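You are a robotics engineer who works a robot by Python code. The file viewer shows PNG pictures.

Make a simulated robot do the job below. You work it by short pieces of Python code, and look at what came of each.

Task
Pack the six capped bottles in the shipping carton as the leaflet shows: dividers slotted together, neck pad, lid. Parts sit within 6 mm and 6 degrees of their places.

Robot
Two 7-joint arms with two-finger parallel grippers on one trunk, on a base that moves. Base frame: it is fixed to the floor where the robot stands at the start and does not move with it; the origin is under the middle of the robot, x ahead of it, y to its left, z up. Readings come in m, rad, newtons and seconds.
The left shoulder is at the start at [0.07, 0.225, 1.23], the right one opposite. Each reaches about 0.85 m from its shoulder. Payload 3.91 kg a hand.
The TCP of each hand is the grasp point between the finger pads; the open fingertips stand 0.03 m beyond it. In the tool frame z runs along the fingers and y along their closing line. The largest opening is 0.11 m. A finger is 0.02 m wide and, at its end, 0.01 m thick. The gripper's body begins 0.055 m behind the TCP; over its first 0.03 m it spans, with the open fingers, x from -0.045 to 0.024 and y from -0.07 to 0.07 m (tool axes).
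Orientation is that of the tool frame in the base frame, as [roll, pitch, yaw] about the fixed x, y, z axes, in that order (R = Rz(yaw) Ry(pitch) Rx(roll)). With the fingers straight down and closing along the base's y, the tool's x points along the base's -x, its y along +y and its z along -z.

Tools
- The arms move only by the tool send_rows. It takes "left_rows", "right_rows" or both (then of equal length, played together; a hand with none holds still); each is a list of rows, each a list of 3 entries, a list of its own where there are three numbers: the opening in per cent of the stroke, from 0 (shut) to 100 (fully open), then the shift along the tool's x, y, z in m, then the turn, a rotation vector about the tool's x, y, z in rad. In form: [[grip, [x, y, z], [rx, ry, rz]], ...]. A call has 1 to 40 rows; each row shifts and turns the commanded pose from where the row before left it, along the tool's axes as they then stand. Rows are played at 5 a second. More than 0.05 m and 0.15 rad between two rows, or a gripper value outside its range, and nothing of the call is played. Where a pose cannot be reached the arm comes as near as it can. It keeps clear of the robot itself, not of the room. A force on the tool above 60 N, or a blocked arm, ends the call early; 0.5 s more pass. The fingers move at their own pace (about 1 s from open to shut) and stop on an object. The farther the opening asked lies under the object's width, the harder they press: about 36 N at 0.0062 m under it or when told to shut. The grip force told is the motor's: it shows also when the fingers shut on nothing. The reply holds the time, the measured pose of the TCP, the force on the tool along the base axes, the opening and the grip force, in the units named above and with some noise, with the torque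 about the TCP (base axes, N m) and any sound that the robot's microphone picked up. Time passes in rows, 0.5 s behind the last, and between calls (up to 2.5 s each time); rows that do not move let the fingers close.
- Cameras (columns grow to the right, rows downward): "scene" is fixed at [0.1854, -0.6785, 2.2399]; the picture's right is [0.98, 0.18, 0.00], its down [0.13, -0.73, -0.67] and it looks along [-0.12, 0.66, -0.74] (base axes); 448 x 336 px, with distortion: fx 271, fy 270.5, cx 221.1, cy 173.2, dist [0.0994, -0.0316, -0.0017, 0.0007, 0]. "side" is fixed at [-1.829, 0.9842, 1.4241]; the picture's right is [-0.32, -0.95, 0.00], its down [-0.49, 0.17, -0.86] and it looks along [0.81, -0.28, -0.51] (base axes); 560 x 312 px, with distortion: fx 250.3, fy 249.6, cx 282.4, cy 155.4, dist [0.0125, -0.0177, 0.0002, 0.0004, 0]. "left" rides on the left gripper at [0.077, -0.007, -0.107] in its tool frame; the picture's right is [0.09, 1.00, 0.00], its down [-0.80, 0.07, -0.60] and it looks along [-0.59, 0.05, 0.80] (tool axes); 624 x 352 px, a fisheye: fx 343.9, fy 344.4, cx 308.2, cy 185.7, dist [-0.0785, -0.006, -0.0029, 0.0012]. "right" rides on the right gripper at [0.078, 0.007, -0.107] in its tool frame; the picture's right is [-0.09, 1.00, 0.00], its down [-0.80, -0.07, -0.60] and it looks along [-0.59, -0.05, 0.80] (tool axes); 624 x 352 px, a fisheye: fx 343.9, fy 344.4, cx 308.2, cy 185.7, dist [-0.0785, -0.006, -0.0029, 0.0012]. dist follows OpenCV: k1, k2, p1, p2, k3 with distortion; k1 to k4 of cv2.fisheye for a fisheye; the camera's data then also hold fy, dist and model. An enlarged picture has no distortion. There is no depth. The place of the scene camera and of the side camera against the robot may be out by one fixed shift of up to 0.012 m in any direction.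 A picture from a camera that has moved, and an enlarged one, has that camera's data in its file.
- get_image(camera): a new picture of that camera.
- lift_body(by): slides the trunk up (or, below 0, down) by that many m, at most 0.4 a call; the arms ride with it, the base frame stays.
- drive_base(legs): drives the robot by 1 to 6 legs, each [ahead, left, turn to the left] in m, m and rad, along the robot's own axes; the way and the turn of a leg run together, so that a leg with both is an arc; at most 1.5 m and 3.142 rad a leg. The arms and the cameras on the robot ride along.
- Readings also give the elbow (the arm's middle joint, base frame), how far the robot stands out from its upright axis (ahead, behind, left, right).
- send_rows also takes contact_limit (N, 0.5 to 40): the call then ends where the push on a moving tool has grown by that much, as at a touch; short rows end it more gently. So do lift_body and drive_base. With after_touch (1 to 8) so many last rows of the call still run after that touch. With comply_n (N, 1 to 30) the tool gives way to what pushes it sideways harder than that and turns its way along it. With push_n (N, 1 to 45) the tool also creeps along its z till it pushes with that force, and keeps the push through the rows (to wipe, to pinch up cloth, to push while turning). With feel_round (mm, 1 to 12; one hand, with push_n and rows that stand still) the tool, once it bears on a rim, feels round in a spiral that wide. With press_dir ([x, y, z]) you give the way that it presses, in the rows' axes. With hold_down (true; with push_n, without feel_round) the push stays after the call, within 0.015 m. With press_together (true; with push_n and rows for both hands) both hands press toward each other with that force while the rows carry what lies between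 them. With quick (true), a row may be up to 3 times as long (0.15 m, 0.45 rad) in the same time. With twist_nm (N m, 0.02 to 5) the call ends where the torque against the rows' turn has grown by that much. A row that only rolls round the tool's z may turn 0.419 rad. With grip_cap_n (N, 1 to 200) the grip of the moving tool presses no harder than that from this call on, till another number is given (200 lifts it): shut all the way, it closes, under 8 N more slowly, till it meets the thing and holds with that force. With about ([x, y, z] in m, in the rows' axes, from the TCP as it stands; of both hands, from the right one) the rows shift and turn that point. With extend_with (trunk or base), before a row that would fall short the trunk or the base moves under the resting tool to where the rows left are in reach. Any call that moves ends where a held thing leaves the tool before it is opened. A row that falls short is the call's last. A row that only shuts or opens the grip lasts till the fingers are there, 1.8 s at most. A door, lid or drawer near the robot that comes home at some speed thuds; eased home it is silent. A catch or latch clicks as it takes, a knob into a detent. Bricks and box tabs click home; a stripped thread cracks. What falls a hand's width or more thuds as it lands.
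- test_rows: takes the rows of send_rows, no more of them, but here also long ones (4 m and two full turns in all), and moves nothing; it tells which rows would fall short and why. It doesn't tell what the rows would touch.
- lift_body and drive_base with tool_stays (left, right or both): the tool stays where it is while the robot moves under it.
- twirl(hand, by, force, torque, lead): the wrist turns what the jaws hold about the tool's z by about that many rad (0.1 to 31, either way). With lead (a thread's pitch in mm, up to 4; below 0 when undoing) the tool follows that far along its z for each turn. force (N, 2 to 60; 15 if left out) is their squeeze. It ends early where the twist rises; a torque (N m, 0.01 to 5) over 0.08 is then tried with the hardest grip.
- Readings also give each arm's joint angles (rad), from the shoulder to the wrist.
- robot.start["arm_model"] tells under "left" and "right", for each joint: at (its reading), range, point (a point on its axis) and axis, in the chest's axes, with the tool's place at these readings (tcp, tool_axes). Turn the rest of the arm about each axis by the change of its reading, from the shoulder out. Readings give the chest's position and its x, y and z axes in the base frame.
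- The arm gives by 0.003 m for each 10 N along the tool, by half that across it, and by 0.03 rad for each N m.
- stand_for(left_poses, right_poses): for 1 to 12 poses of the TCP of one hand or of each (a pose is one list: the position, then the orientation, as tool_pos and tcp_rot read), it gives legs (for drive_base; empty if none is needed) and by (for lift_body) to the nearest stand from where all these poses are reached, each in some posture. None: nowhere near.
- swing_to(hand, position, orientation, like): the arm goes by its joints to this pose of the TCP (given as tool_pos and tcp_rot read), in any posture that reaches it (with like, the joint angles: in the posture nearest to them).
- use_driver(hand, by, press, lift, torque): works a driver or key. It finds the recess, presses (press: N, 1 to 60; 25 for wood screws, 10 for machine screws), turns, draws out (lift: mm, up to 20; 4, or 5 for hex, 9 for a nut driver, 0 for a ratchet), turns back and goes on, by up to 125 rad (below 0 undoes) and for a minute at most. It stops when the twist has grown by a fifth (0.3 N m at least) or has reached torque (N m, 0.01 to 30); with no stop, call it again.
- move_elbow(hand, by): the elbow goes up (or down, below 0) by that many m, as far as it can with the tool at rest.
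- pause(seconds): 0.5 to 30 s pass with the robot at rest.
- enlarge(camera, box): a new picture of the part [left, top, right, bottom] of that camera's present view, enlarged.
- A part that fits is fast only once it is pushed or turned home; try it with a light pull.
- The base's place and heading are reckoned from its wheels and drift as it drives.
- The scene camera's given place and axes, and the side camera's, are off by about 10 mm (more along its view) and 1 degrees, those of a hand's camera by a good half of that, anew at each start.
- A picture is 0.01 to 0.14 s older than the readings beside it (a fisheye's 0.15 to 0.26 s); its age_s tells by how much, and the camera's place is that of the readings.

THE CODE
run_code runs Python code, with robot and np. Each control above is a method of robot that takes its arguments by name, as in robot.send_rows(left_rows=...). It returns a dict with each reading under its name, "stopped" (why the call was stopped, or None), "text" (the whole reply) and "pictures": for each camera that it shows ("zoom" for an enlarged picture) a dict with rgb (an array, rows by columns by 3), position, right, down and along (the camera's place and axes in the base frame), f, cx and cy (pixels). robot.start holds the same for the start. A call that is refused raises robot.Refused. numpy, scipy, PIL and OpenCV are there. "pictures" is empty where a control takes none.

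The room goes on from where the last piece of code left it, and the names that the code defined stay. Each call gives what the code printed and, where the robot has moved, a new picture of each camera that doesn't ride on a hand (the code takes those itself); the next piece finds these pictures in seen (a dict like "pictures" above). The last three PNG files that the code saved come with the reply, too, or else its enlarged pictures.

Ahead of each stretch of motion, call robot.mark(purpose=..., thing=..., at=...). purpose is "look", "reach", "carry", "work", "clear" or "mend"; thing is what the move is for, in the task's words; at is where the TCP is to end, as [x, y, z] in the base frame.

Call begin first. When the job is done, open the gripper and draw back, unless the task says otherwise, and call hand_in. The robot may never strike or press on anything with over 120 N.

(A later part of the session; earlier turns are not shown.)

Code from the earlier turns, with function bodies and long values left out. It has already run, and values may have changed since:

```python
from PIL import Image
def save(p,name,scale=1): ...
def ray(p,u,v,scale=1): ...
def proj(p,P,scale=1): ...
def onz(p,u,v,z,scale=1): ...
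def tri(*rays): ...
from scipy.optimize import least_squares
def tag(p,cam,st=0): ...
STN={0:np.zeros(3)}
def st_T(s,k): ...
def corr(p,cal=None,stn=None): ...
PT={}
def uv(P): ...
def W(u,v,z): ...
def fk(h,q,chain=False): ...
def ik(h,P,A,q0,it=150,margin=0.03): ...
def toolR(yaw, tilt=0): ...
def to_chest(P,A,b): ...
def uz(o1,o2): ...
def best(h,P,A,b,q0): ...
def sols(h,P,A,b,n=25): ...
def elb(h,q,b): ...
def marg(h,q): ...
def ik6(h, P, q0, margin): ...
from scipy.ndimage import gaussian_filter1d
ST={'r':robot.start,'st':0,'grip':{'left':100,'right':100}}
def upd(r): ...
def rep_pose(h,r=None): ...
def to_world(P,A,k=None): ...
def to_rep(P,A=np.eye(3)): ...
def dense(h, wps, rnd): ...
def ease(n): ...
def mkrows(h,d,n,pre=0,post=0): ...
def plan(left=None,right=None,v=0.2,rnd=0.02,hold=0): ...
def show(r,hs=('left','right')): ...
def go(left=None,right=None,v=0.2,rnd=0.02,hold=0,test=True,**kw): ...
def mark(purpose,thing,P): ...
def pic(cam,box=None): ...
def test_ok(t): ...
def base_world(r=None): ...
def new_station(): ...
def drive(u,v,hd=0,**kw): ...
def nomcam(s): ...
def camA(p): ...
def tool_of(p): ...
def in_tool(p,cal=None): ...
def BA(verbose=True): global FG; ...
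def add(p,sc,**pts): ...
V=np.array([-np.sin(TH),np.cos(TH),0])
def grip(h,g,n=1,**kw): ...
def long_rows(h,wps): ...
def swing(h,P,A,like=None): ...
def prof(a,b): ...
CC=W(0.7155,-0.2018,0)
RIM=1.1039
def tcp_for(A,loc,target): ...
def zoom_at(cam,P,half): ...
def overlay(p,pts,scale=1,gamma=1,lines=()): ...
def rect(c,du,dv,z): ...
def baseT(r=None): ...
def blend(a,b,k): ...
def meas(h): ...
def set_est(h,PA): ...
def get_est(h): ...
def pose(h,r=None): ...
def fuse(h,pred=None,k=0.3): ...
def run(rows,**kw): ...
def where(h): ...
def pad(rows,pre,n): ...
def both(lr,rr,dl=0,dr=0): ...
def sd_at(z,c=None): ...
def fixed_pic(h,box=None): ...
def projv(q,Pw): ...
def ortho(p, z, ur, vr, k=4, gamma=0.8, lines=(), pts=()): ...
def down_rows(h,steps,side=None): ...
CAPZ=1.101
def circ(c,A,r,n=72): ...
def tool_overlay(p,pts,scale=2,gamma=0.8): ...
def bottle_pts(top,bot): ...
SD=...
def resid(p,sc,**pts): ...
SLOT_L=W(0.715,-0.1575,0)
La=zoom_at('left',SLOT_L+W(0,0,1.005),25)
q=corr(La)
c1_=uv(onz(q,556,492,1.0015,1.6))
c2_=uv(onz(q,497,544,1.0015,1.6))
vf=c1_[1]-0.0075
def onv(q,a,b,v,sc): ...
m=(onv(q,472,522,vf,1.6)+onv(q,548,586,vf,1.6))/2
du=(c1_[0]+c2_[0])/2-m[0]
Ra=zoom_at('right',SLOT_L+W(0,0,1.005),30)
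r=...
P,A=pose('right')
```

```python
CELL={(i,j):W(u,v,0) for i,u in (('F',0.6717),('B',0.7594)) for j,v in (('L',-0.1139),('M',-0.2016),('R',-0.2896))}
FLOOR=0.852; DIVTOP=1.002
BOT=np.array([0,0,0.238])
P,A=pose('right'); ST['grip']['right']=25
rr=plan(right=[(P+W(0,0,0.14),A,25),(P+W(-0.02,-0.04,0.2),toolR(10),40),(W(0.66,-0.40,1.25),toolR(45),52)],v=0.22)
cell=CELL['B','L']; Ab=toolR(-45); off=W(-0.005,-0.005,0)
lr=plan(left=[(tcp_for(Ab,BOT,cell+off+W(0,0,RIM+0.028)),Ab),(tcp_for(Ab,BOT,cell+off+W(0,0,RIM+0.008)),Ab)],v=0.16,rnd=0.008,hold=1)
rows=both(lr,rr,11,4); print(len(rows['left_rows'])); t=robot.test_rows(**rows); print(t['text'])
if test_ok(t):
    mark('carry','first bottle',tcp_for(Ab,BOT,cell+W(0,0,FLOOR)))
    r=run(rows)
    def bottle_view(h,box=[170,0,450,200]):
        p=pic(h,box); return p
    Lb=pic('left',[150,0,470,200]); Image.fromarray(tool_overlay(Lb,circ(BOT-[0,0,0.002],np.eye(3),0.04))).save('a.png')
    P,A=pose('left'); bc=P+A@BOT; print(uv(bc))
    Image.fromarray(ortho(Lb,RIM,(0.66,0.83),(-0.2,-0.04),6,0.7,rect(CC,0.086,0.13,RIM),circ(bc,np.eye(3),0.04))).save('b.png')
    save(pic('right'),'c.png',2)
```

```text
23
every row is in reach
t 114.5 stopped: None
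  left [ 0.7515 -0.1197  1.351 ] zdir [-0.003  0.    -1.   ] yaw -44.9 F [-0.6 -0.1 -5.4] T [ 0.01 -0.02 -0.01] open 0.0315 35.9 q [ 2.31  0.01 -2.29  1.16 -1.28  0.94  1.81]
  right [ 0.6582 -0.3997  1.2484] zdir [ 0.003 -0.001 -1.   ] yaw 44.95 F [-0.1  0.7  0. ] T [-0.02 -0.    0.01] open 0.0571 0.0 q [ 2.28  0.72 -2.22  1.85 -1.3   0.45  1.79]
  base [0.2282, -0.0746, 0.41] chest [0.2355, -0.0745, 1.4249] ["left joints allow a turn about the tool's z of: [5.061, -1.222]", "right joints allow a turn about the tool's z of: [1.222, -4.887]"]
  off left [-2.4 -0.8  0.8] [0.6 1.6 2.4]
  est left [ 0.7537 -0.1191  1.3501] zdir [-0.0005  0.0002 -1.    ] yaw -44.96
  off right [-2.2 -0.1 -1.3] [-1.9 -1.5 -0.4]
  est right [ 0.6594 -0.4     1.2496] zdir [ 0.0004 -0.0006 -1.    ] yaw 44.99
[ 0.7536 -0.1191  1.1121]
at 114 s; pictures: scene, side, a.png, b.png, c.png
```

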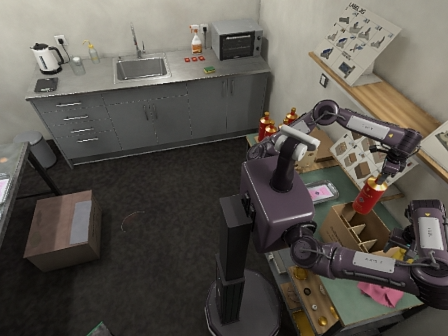

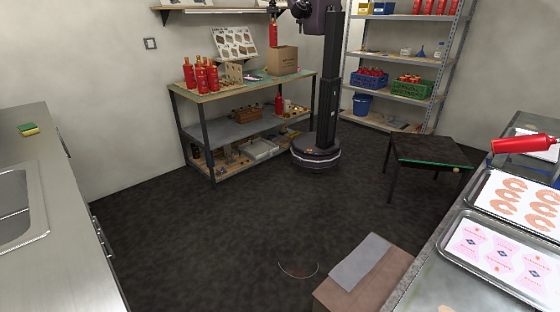

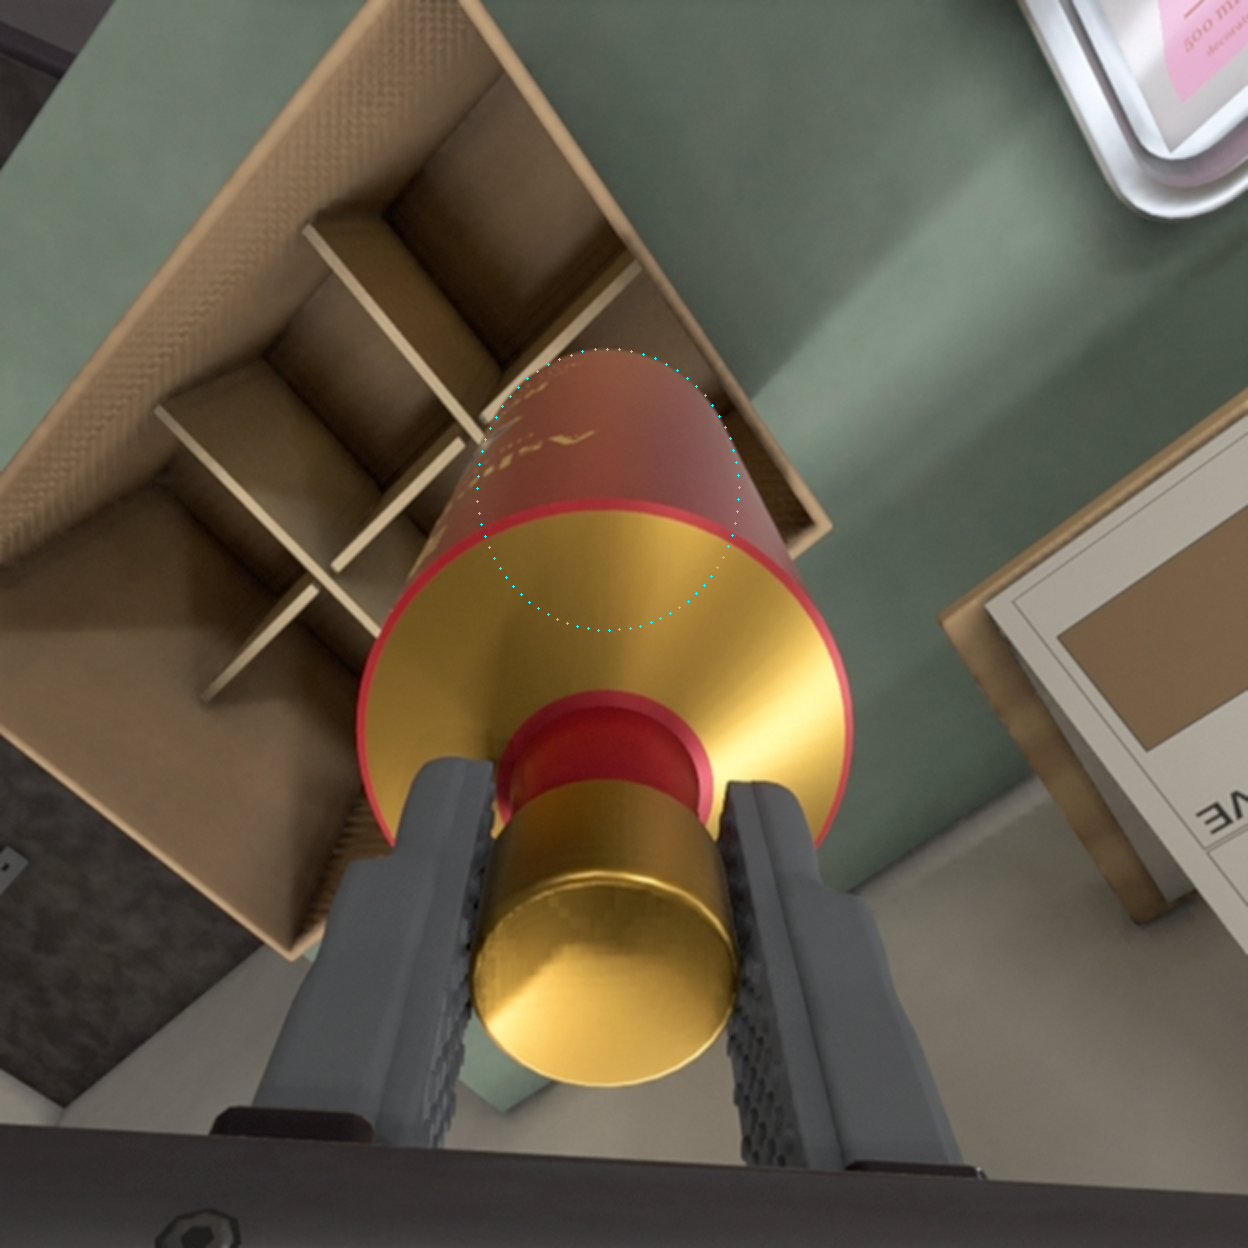

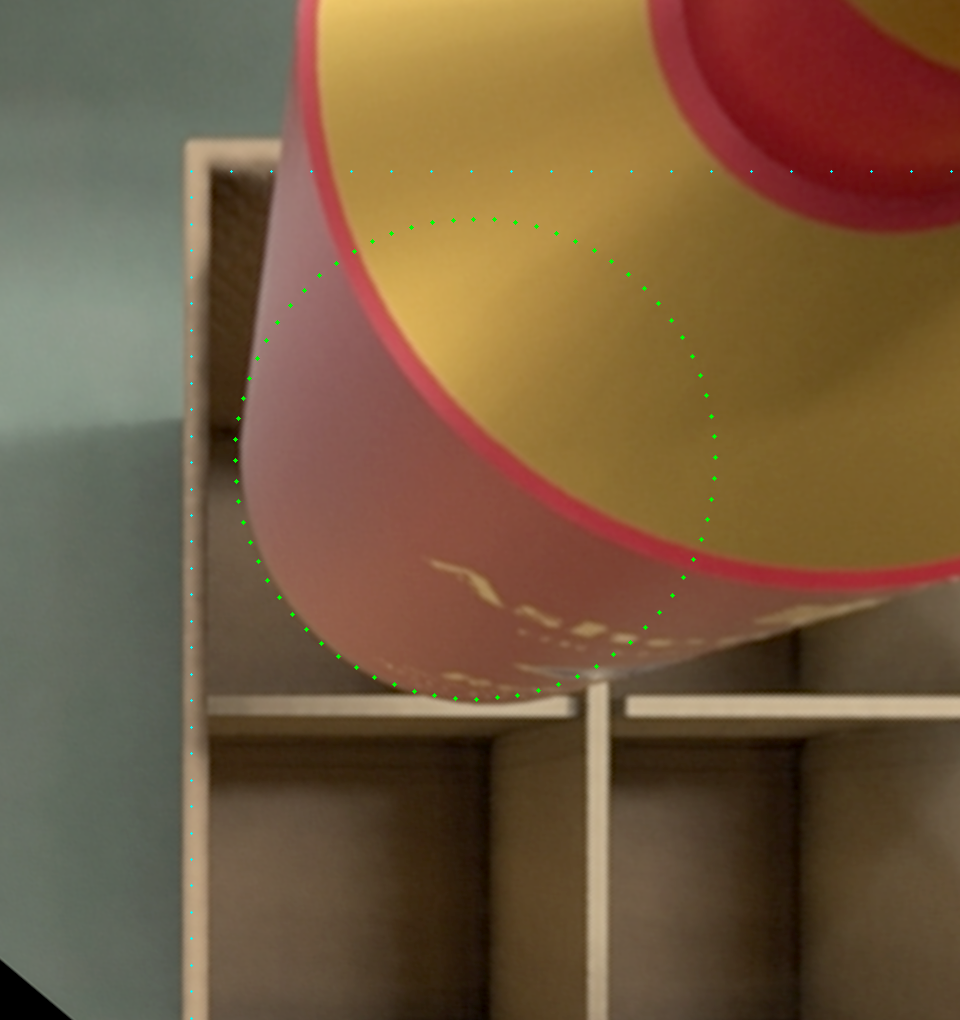

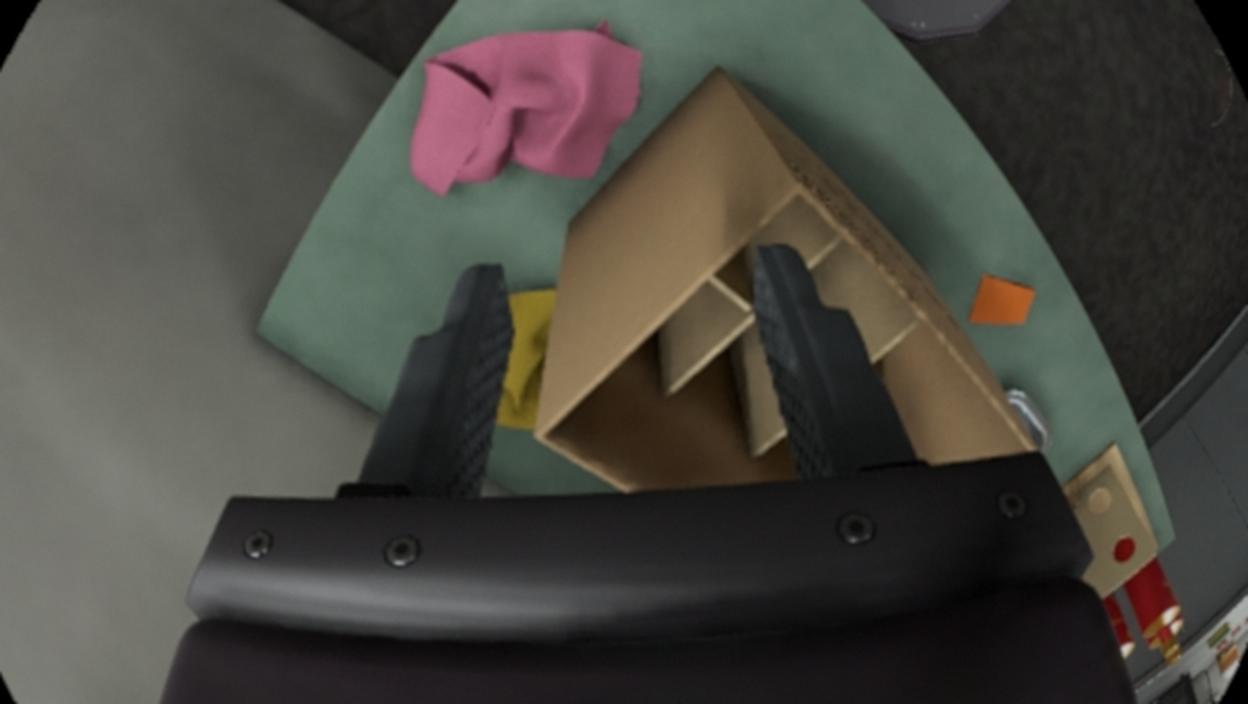

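```python
def grid_fit(p,plot=None):
    # offsets of the dividers' top edges from their drawn places, by this picture's own pose
    k=5; ur=(0.615,0.815); vr=(-0.345,-0.06); im=ortho(p,DIVTOP,ur,vr,k,1.0).astype(float)
    R_,G_,B_=im[...,0],im[...,1],im[...,2]; I=np.log(im.mean(2)+8); ok=(G_>0.72*R_)&(B_>0.52*R_)&(R_>G_)&(R_>20)
    def bar(I,ok,c0,segs):
        sc=[]; offs=np.arange(-8*k,8*k+1)
        for o in offs:
            c=int(round(c0))+o; mid_=I[c-7:c+8].mean(0); a=I[c-18:c-12].mean(0); b=I[c+13:c+19].mean(0)
            e1=I[c-9:c-5].mean(0)-I[c-14:c-10].mean(0); e2=I[c+6:c+10].mean(0)-I[c+11:c+15].mean(0)
            s=np.clip(np.minimum(e1,e2),0,0.4)*ok[c]*segs; sc.append(s.sum())
        sc=gaussian_filter1d(np.array(sc),1); i=int(np.argmax(sc)); return offs[i]/k/1000,sc[i]
    vs=vr[1]-np.arange(im.shape[1])/k/1000; us=ur[1]-np.arange(im.shape[0])/k/1000
    du,s0=bar(I,ok,(ur[1]-0.7155)*1000*k,(np.abs(vs+0.2016)<0.125)); out={'long':(0.7155-du,s0)}
    for n,v0 in (('L',-0.1577),('R',-0.2455)):
        dv,s=bar(I.T,ok.T,(vr[1]-v0)*1000*k,(np.abs(us-0.7155)<0.08)); out[n]=(v0-dv,s)
    return out
def cell_error(h,key,bot,name='a.png'):
    p=pic(h,[150,0,470,200]); g=grid_fit(p); Pt,At=to_world(*tool_of(p)); bc=Pt+At@bot
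    u=g['long'][0]+(0.0439 if key[0]=='B' else -0.0439)
    wl,wr=g['L'][1],g['R'][1]
    v={'L':g['L'][0]+0.0439,'R':g['R'][0]-0.0439,'M':(wl*(g['L'][0]-0.0439)+wr*(g['R'][0]+0.0439))/(wl+wr)}[key[1]]
    e=W(u,v,0)-bc*[1,1,0]; print({k:np.round(x,4).tolist() for k,x in g.items()},'bottom',uv(bc),'move',uv(e))
    ln=[(W(g['long'][0],-0.33,DIVTOP),W(g['long'][0],-0.074,DIVTOP))]+[(W(0.63,g[n][0],DIVTOP),W(0.80,g[n][0],DIVTOP)) for n in 'LR']
    c=corr(p)['position']; sh=[c+(x-c)*(DIVTOP-c[2])/(x[2]-c[2]) for x in circ(bc+W(0,0,0.002),np.eye(3),0.04)]
    Image.fromarray(ortho(p,DIVTOP,(0.615,0.815),(-0.345,-0.06),5,0.7,ln,sh)).save(name); return e
print(grid_fit(Lb))
P,A=pose('left')
r=go(left=[(P+W(0.001,0,-0.03),A),(P+W(0.006,0.002,-0.085),A),(P+W(0.007,0.0025,DIVTOP+0.007-bc[2]),A)],v=0.1,rnd=0.01,hold=1)
e=cell_error('left',('B','L'),BOT)
```

```text
{'long': (np.float64(0.7167), np.float64(402.50450492237053)), 'L': (np.float64(-0.1595), np.float64(172.2302293708368)), 'R': (np.float64(-0.2479), np.float64(216.53550569492813))}
t 117.2 stopped: None
  left [ 0.759  -0.1176  1.2489] zdir [-0.003  0.    -1.   ] yaw -44.9 F [-1.  -0.7 -6.1] T [-0.01 -0.   -0.01] open 0.0315 36.3 q [ 2.13  0.08 -2.26  1.25 -1.13  0.71  1.94]
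  base [0.2282, -0.0746, 0.41] chest [0.2355, -0.073, 1.4267] ["left joints allow a turn about the tool's z of: [5.236, -1.222]"]
  off left [-1.3 -1.6  0.9] [0.4 0.9 1.6]
  est left [ 0.7603 -0.1171  1.2473] zdir [-0.0007  0.0003 -1.    ] yaw -44.93
{'long': [0.7165, 394.1098], 'L': [-0.1613, 187.3304], 'R': [-0.2497, 270.8188]} bottom [ 0.7598 -0.1187  1.0088] move [0.0006 0.0013 0.    ]
at 117 s; pictures: scene, side, a.png
```

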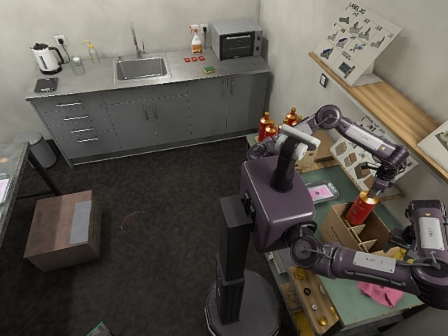

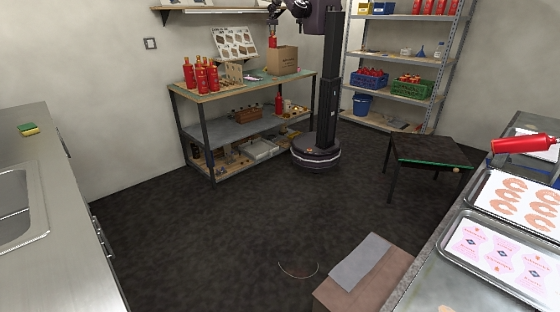

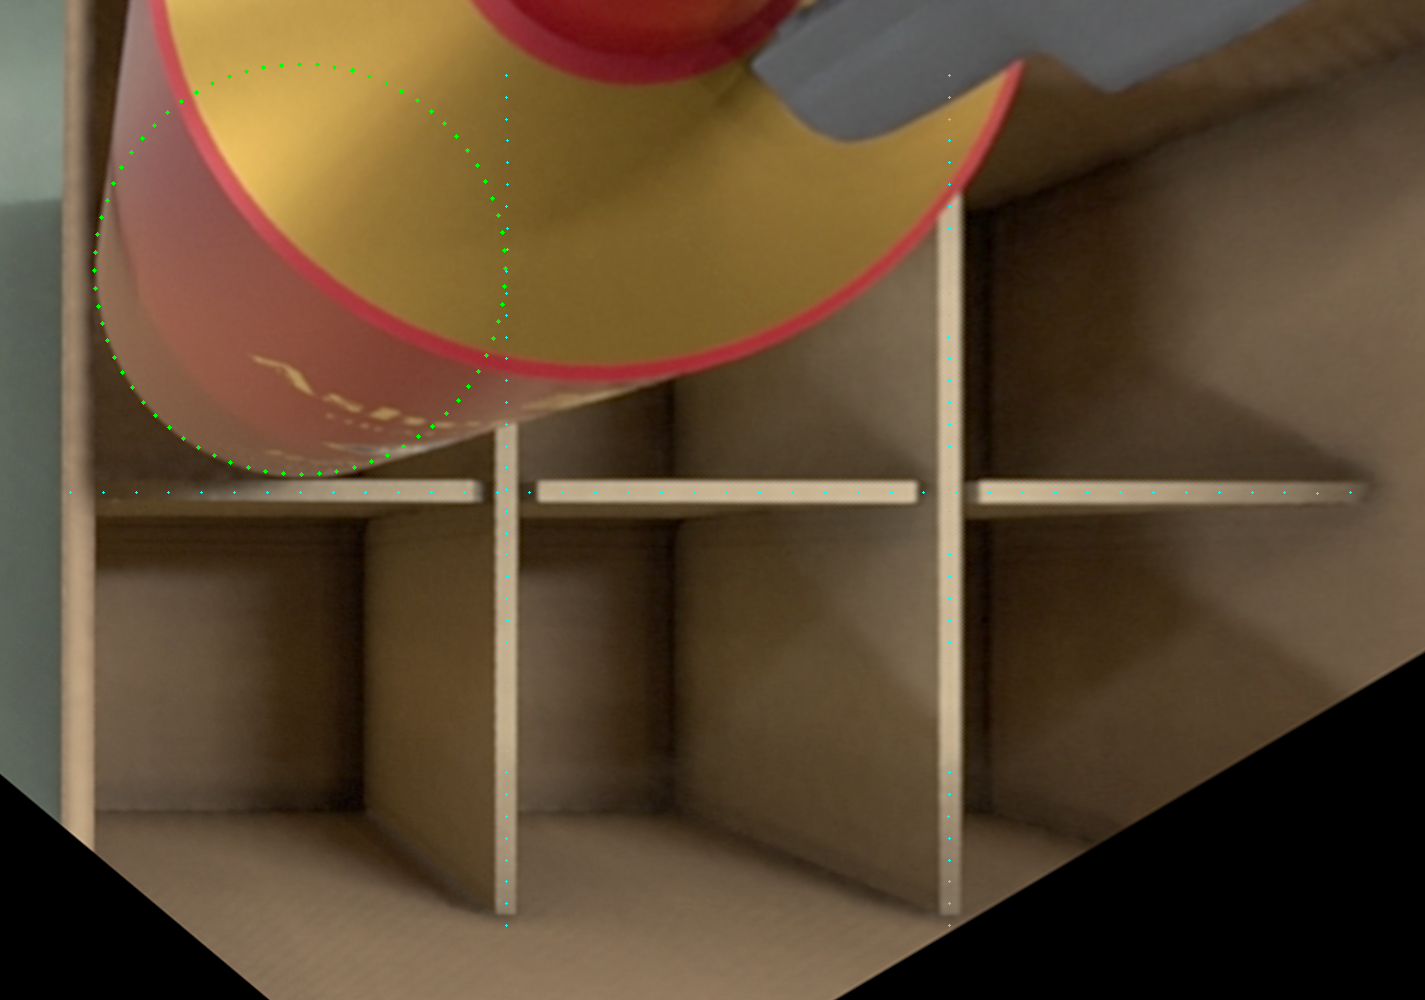

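```python
def insert_bottle(h,e,bot):
    r=run(down_rows(h,[0.001,0.002,0.003,0.004,0.005,0.005],e),contact_limit=5)
    if r['stopped']: return r,False
    P,A=pose(h); zb=(P+A@bot)[2]
    r=go(**{h:[(P+W(0,0,FLOOR+0.007-zb),A)]},v=0.1,test=False)
    if r['stopped']: return r,False
    r=run(down_rows(h,[0.002]*8),contact_limit=5)
    P,A=pose(h); print('bottom',uv(P+A@bot)); return r,abs((P+A@bot)[2]-FLOOR)<0.004
r,ok=insert_bottle('left',e,BOT); print(ok)
save(pic('left'),'a.png',2)
```

```text
t 118.9 stopped: None
  left [ 0.7605 -0.116   1.229 ] zdir [-0. -0. -1.] yaw -44.79 F [ 0.3 -0.1 -6.1] T [-0.02 -0.02 -0.01] open 0.0315 35.9 q [ 2.07  0.1  -2.22  1.24 -1.16  0.65  1.92]
  base [0.2282, -0.0746, 0.41] chest [0.2351, -0.0729, 1.4272] ["left joints allow a turn about the tool's z of: [5.061, -1.222]"]
  off left [ 0.1 -0.6  0.4] [0.1 0.6 3. ]
  est left [ 0.761  -0.116   1.2274] zdir [-0.0009  0.0003 -1.    ] yaw -44.88
t 121.2 stopped: None
  left [ 0.7609 -0.1147  1.0975] zdir [-0.     0.001 -1.   ] yaw -44.9 F [ 0.9 -0.5 -6.2] T [-0.03 -0.04  0.03] open 0.0315 35.9 q [ 1.78  0.09 -2.22  1.16 -1.06  0.43  1.92]
  base [0.2282, -0.0746, 0.41] chest [0.2351, -0.0729, 1.4273] ["left joints allow a turn about the tool's z of: [5.061, -1.396]"]
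  off left [-0.2  0.4 -0.1] [ 0.9  0.2 -0. ]
  est left [ 0.7609 -0.1159  1.097 ] zdir [-0.001   0.0006 -1.    ] yaw -44.88
t 122.9 stopped: stopped in row 6 (left hand): the force on the tool changed by as much as was asked; the commanded pose now lies on the row's line, as far along as the tool got
  left [ 0.761  -0.1147  1.091 ] zdir [-0.002  0.002 -1.   ] yaw -44.9 F [-1.4  0.8 -5.8] T [ 0.   -0.01  0.02] open 0.0315 35.7 q [ 1.77  0.09 -2.22  1.15 -1.05  0.42  1.91]
  base [0.2282, -0.0746, 0.41] chest [0.2356, -0.0727, 1.4273] ["left joints allow a turn about the tool's z of: [5.061, -1.396]", "stopped in row 6 (left hand): the force on the tool changed by as much as was asked; the commanded pose now lies on the row's line, as far along as the tool got"]
  off left [0.1 0.3 9.9] [2.4 1.2 0.7]
  est left [ 0.761  -0.1156  1.0909] zdir [-0.0022  0.003  -1.    ] yaw -44.84
bottom [ 0.7605 -0.1149  0.8529]
True
at 123 s; pictures: scene, side, a.png
```

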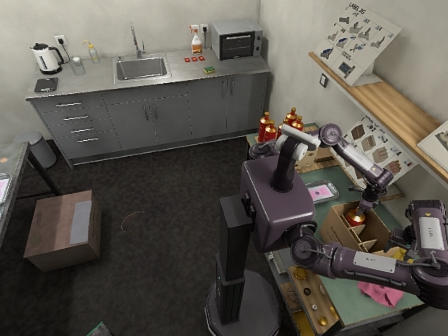

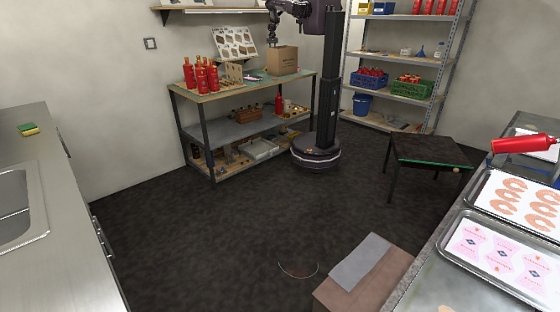

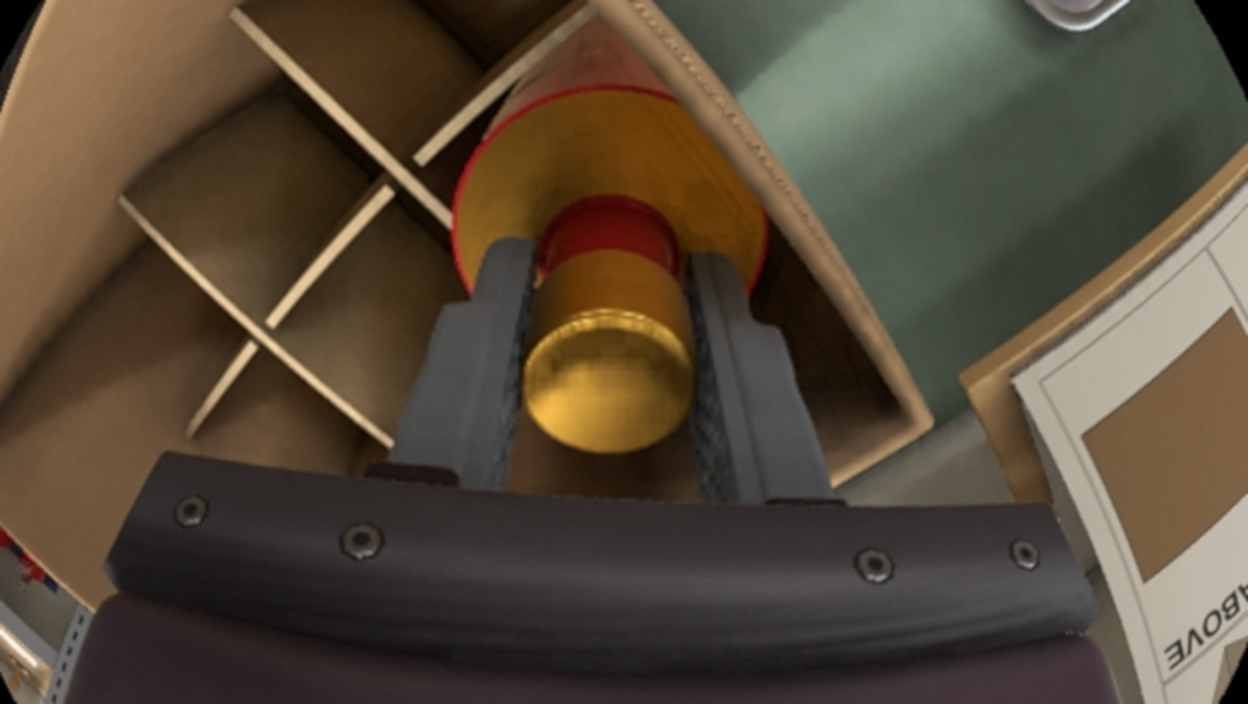

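```python
def release_rows(h,wps,g=43,v=0.2):
    ST['grip'][h]=g; rows=plan(**{h:wps},v=v); k=h+'_rows'; rows[k]=pad(rows[k],3,len(rows[k])+3); return rows
P,A=pose('left'); bv=uv(base_world()[0])
mark('clear','first bottle',W(0.66,bv[1]+0.14,1.22))
r=run(release_rows('left',[(P+W(0,0,0.075),A,43),(W(0.66,bv[1]+0.14,1.22),toolR(-45),52)]))
Lc=pic('left',[100,0,520,250]); save(Lc,'a.png',1.6)
mark('reach','front-left bottle',W(0.604,0.76,1.094))
r=drive(0.185,0.56)
for h in ('left','right'): fuse(h,None,0.3); where(h)
L22=pic('left'); save(L22,'b.png',2); R22=pic('right'); save(R22,'c.png',2)
```

```text
t 126.4 stopped: None
  left [ 0.6576 -0.0272  1.2192] zdir [ 0.004 -0.006 -1.   ] yaw -45.19 F [-0.3  0.7  0.2] T [0.02 0.01 0.  ] open 0.0567 0.1 q [ 2.14  0.57 -2.11  1.84 -1.23  0.39  2.01]
  base [0.2282, -0.0746, 0.41] chest [0.2331, -0.074, 1.4262] ["left joints allow a turn about the tool's z of: [5.061, -1.047]"]
  off left [-2.4  0.7 -1.1] [-5.9 -2.6 -2.7]
  est left [ 0.6593 -0.0285  1.2197] zdir [ 0.0008 -0.0018 -1.    ] yaw -45.05
t 130.9 stopped: None
  left [0.6612 0.7061 1.2183] zdir [ 0.001 -0.    -1.   ] yaw -44.62 F [ 0.  -0.4  0.5] T [ 0.01  0.02 -0.01] open 0.0567 0.1 q [ 2.13  0.56 -2.11  1.84 -1.23  0.39  2.01]
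  right [0.6649 0.3359 1.2492] zdir [ 0. -0. -1.] yaw 45.75 F [-0.3  0.1  0.4] T [-0.   -0.03  0.02] open 0.0571 0.0 q [ 2.28  0.72 -2.22  1.84 -1.29  0.45  1.79]
  base [-0.0646, 0.5911, 0.418] chest [-0.0602, 0.5952, 1.4267] []
  base uv [0.1852 0.5586 0.    ] -0.12161162660817494
  est left [0.6623 0.7035 1.2192] zdir [ 0.001  -0.0013 -1.    ] yaw -44.6
  est right [0.6656 0.3356 1.2498] zdir [ 0.0014 -0.0001 -1.    ] yaw 45.65
at 131 s; pictures: scene, side, a.png, b.png, c.png
```

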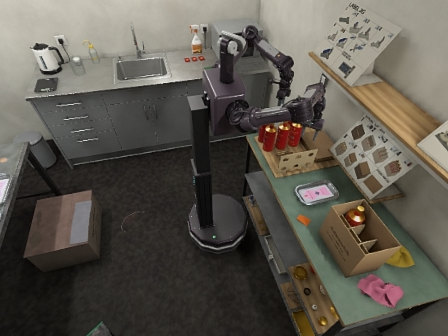

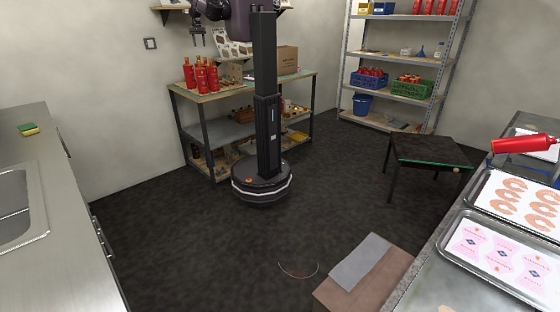

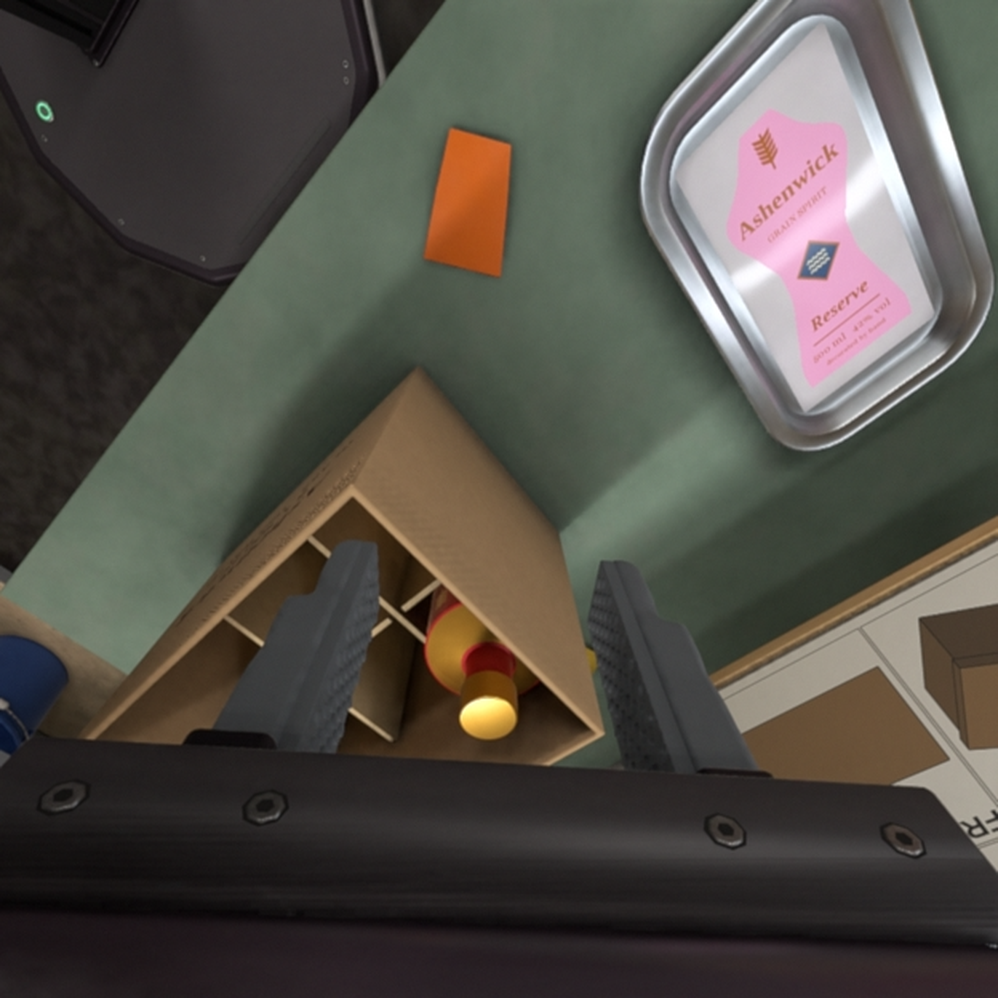

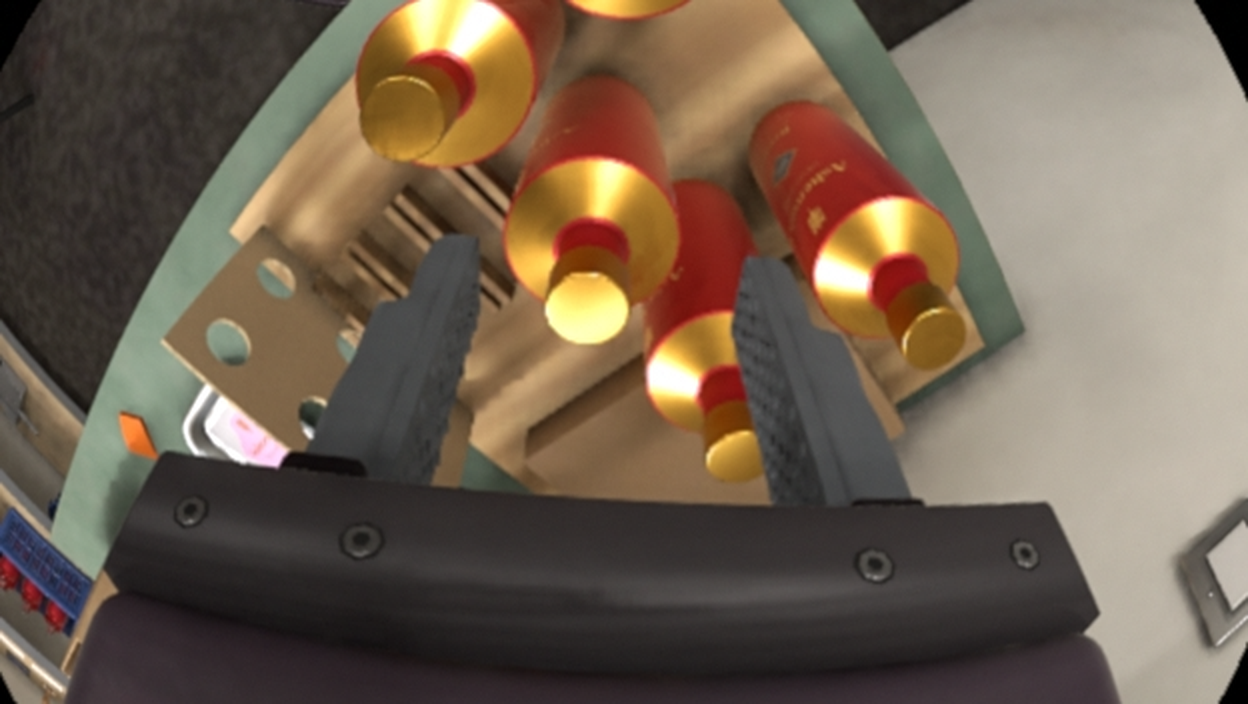

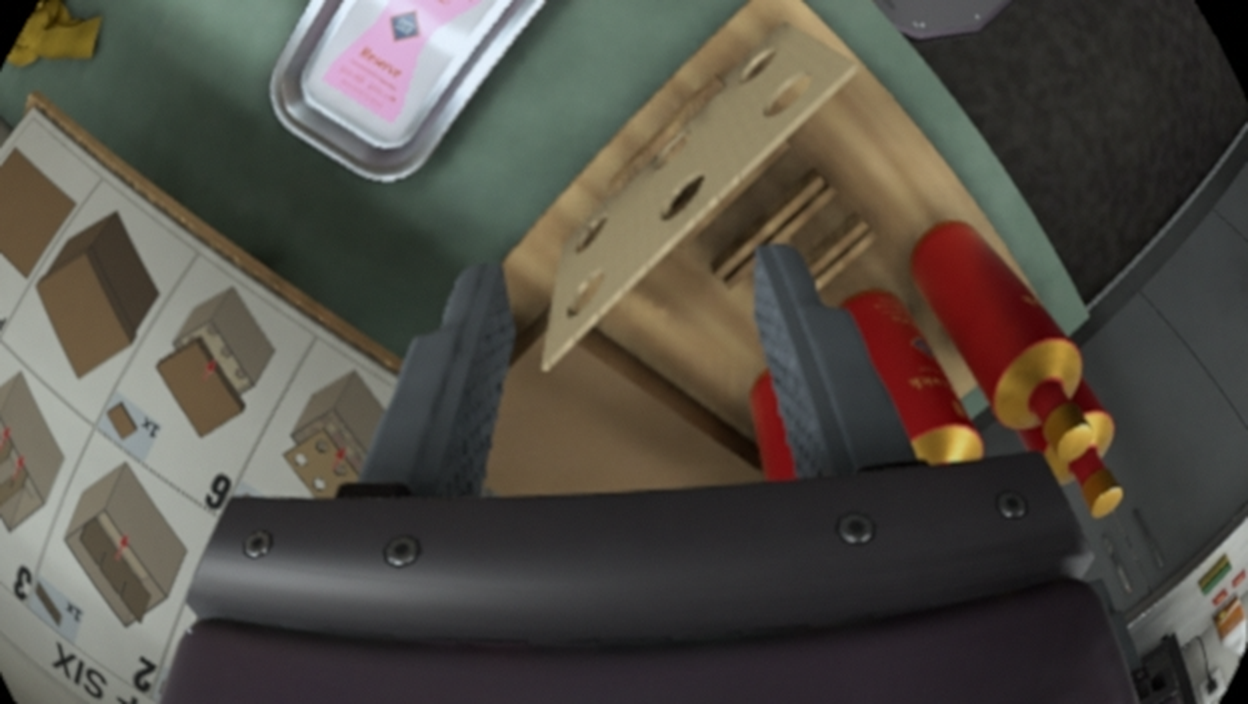

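```python
def locate(*S_):
    k=ST['st']
    def res(x,pr=False):
        stn=dict(STN); stn[k]=x; out=[]
        for p,sc,pts in S_:
            q=corr(p,None,stn)
            for n,a in pts.items():
                X=PT[n]; o,d=ray(q,*a,sc); e=(X-o)-d*((X-o)@d); out+=list(e*1000)
                if pr: print('  ',p['cam'],n,(uv(e)*1000).round(1))
        return np.array(out+list((x-x0)/[0.02,0.02,0.02]))
    x0=STN[k].copy(); s=least_squares(res,x0,x_scale=0.001,loss='soft_l1'); res(s.x,True); STN[k]=s.x; print('station',k,s.x,'was',x0)
    for h in ('left','right'): where(h)
locate((L22,2,dict(capFR=(402,118),capMR=(587,307),capBL=(934,338),pad_top_F=(164,342),board_FR=(229,232),table_BL=(1025,330))),
       (R22,2,dict(pad_top_F=(857,64),pad_top_B=(546,371),capFR=(1076,441),capFL=(1107,500))))
def cap_in_tool(h,guess,name='a.png'):
    p=pic(h,[190,0,430,240]); Image.fromarray(tool_overlay(p,bottle_pts(guess,guess+BOTV))).save(name); return p
BOTV=np.array([0,0,0.245])
gL=PT['capFL']*[1,1,0]+W(0,0,CAPZ-0.007)
r=go(left=[(gL+W(0,0,0.06),toolR(-45),52),(gL,toolR(-45),50)],v=0.18,rnd=0.012,hold=1)
p=cap_in_tool('left',np.array([0,0,-0.007]))
```

```text
left capFR [ 0.4  0.6 -0.3]
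   left capMR [1.1 1.  0. ]
   left capBL [-0.2  1.1 -0.2]
   left pad_top_F [-1.1  0.1  0. ]
   left board_FR [ 0.7  0.2 -0.3]
   left table_BL [0.1 0.1 0.1]
   right pad_top_F [-0.4 -0.3 -0.1]
   right pad_top_B [ 0.1 -2.1 -0.8]
   right capFR [ 0.2 -0.8 -1.2]
   right capFL [-1.  -0.3 -0.6]
station 5 [ 0.0001 -0.0092  0.0101] was [-0.0007 -0.0063  0.0113]
  est left [0.662  0.6999 1.2192] zdir [ 0.001  -0.0013 -1.    ] yaw -44.67
  est right [0.6649 0.332  1.2498] zdir [ 0.0014 -0.0001 -1.    ] yaw 45.59
t 133.1 stopped: None
  left [0.603  0.7651 1.0943] zdir [ 0.005 -0.007 -1.   ] yaw -45.03 F [-0.3  0.1 -0.6] T [-0.    0.01  0.  ] open 0.0555 0.1 q [ 1.91  0.79 -2.23  2.01 -1.09  0.04  1.94]
  base [-0.0646, 0.5912, 0.418] chest [-0.061, 0.5965, 1.4274] ["left joints allow a turn about the tool's z of: [5.061, -1.047]"]
  off left [ 0.   4.8 -0.3] [-6.  -4.7  0.1]
  est left [0.6037 0.7646 1.0937] zdir [ 0.0048 -0.0059 -1.    ] yaw -45.0
at 133 s; pictures: scene, side, a.png
```

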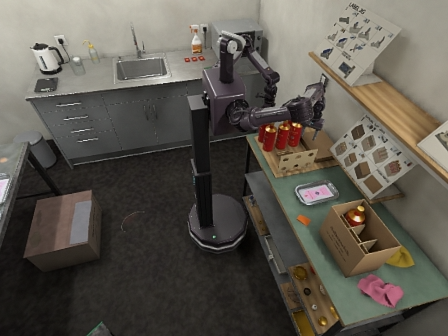

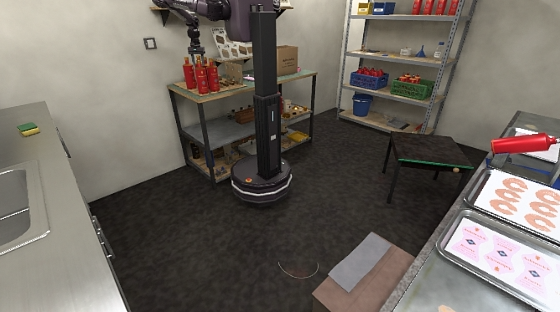

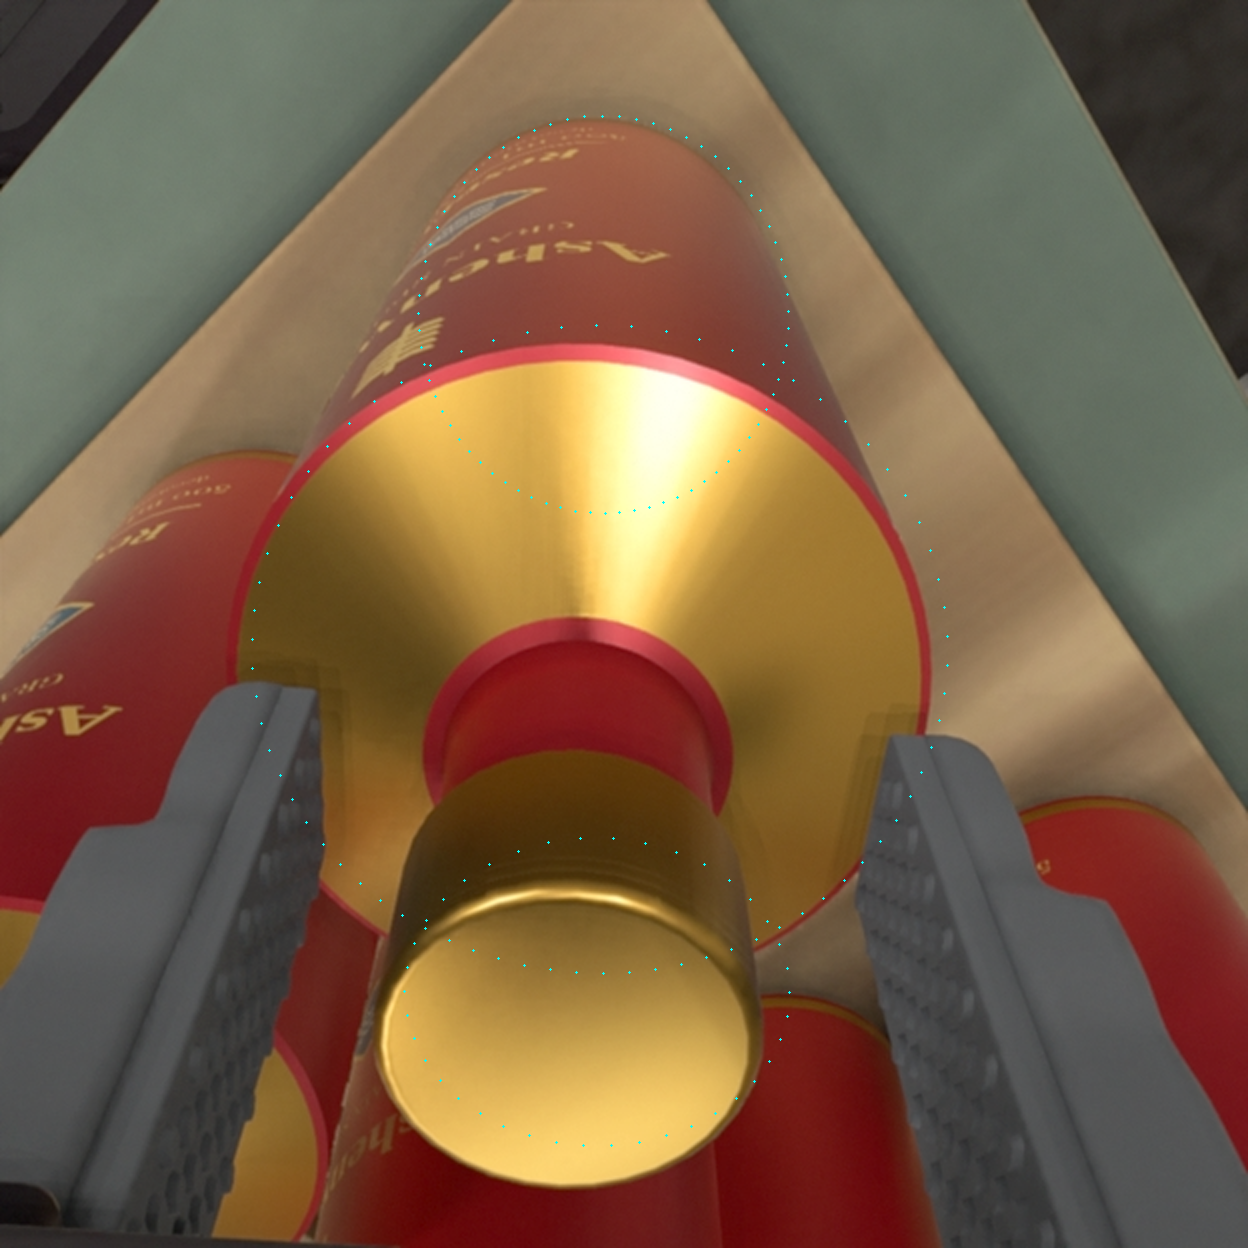

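```python
P,A=pose('left'); d=A@np.array([-0.0028,-0.0022,0])
rows=plan(left=[(P+d,toolR(-45))],v=0.015); rows['left_rows']+=[[0,[0,0,0],[0,0,0]]]
r=run(rows); p=cap_in_tool('left',np.array([0,0,-0.007]))
```

```text
t 134.7 stopped: None
  left [0.6023 0.7611 1.0931] zdir [-0.007  0.004 -1.   ] yaw -45.08 F [ 0.2 -0.5  0.2] T [-0.08 -0.03  0.  ] open 0.0316 35.6 q [ 1.9   0.77 -2.22  2.   -1.1   0.04  1.95]
  base [-0.0646, 0.5912, 0.418] chest [-0.0611, 0.5964, 1.4274] ["left joints allow a turn about the tool's z of: [5.061, -1.047]"]
  off left [-0.5 -0.7 -0.8] [ 4.   7.4 -0.6]
  est left [0.604  0.7608 1.0935] zdir [-0.0022  0.0012 -1.    ] yaw -45.01
at 135 s; pictures: scene, side, a.png
```

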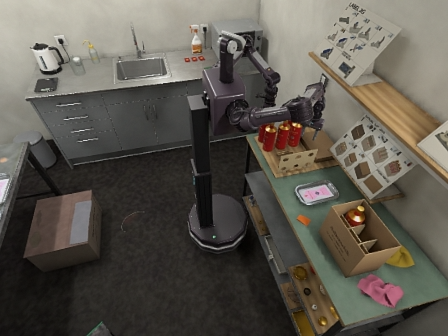

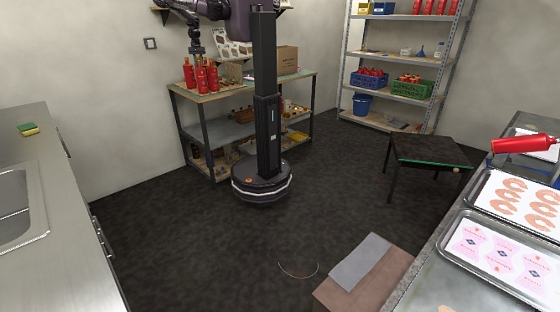

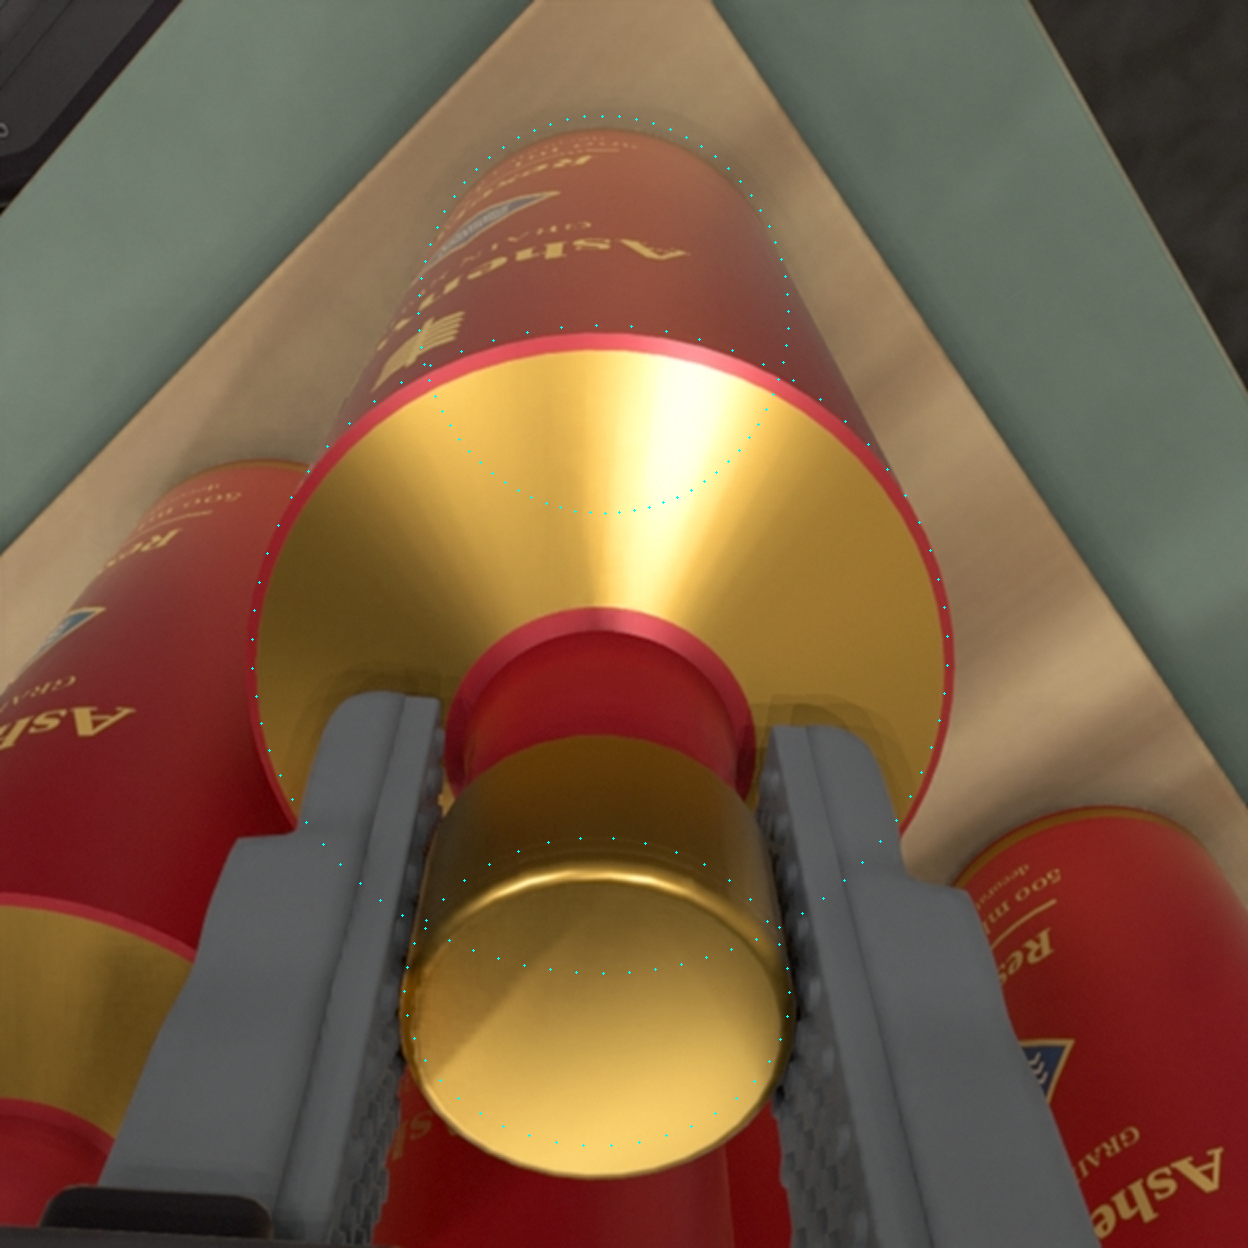

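```python
P,A=pose('left'); gR=PT['capFR']*[1,1,0]+W(0,0,CAPZ-0.007)
lr=plan(left=[(P+W(0,0,0.04),A),(P+W(0.01,0.02,0.17),A),(W(0.67,0.825,1.365),A)],v=0.2)
rr=plan(right=[(gR+W(0,-0.06,0.09),toolR(45),52),(gR+W(0,0,0.06),toolR(45),52),(gR+W(0,0,0.02),toolR(45),52)],v=0.22,rnd=0.012,hold=1)
rows=both(lr,rr,0,4); t=robot.test_rows(**rows); print(t['text'])
if test_ok(t):
    mark('reach','front-right bottle',gR)
    r=run(rows); p=cap_in_tool('right',np.array([0,0,0.013]))
```

```text
every row is in reach
t 139.2 stopped: None
  left [0.6705 0.8225 1.3672] zdir [-0.007  0.004 -1.   ] yaw -45.08 F [-0.4 -0.1 -5.4] T [ 0.01 -0.   -0.01] open 0.0316 36.0 q [ 2.59  0.63 -2.38  1.69 -1.43  0.74  1.56]
  right [0.6056 0.6608 1.1138] zdir [ 0.003 -0.    -1.   ] yaw 45.05 F [ 0.1 -0.4 -0.1] T [ 0.01 -0.02  0.02] open 0.0571 0.1 q [ 1.83 -0.16 -2.02  1.48 -1.1   0.29  2.43]
  base [-0.0646, 0.5912, 0.418] chest [-0.0611, 0.5988, 1.4277] ["left joints allow a turn about the tool's z of: [4.538, -1.396]", "right joints allow a turn about the tool's z of: [0.698, -1.745]"]
  off left [ 1.  -2.8  1.4] [ 2.5  6.3 -0.5]
  est left [0.6703 0.8242 1.3654] zdir [-0.0041  0.0019 -1.    ] yaw -45.02
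  off right [ 1.4  0.7 -0.3] [ 0.2 -2.8  1.4]
  est right [0.6045 0.6597 1.1139] zdir [ 0.0008  0.0001 -1.    ] yaw 45.02
at 139 s; pictures: scene, side, a.png
```

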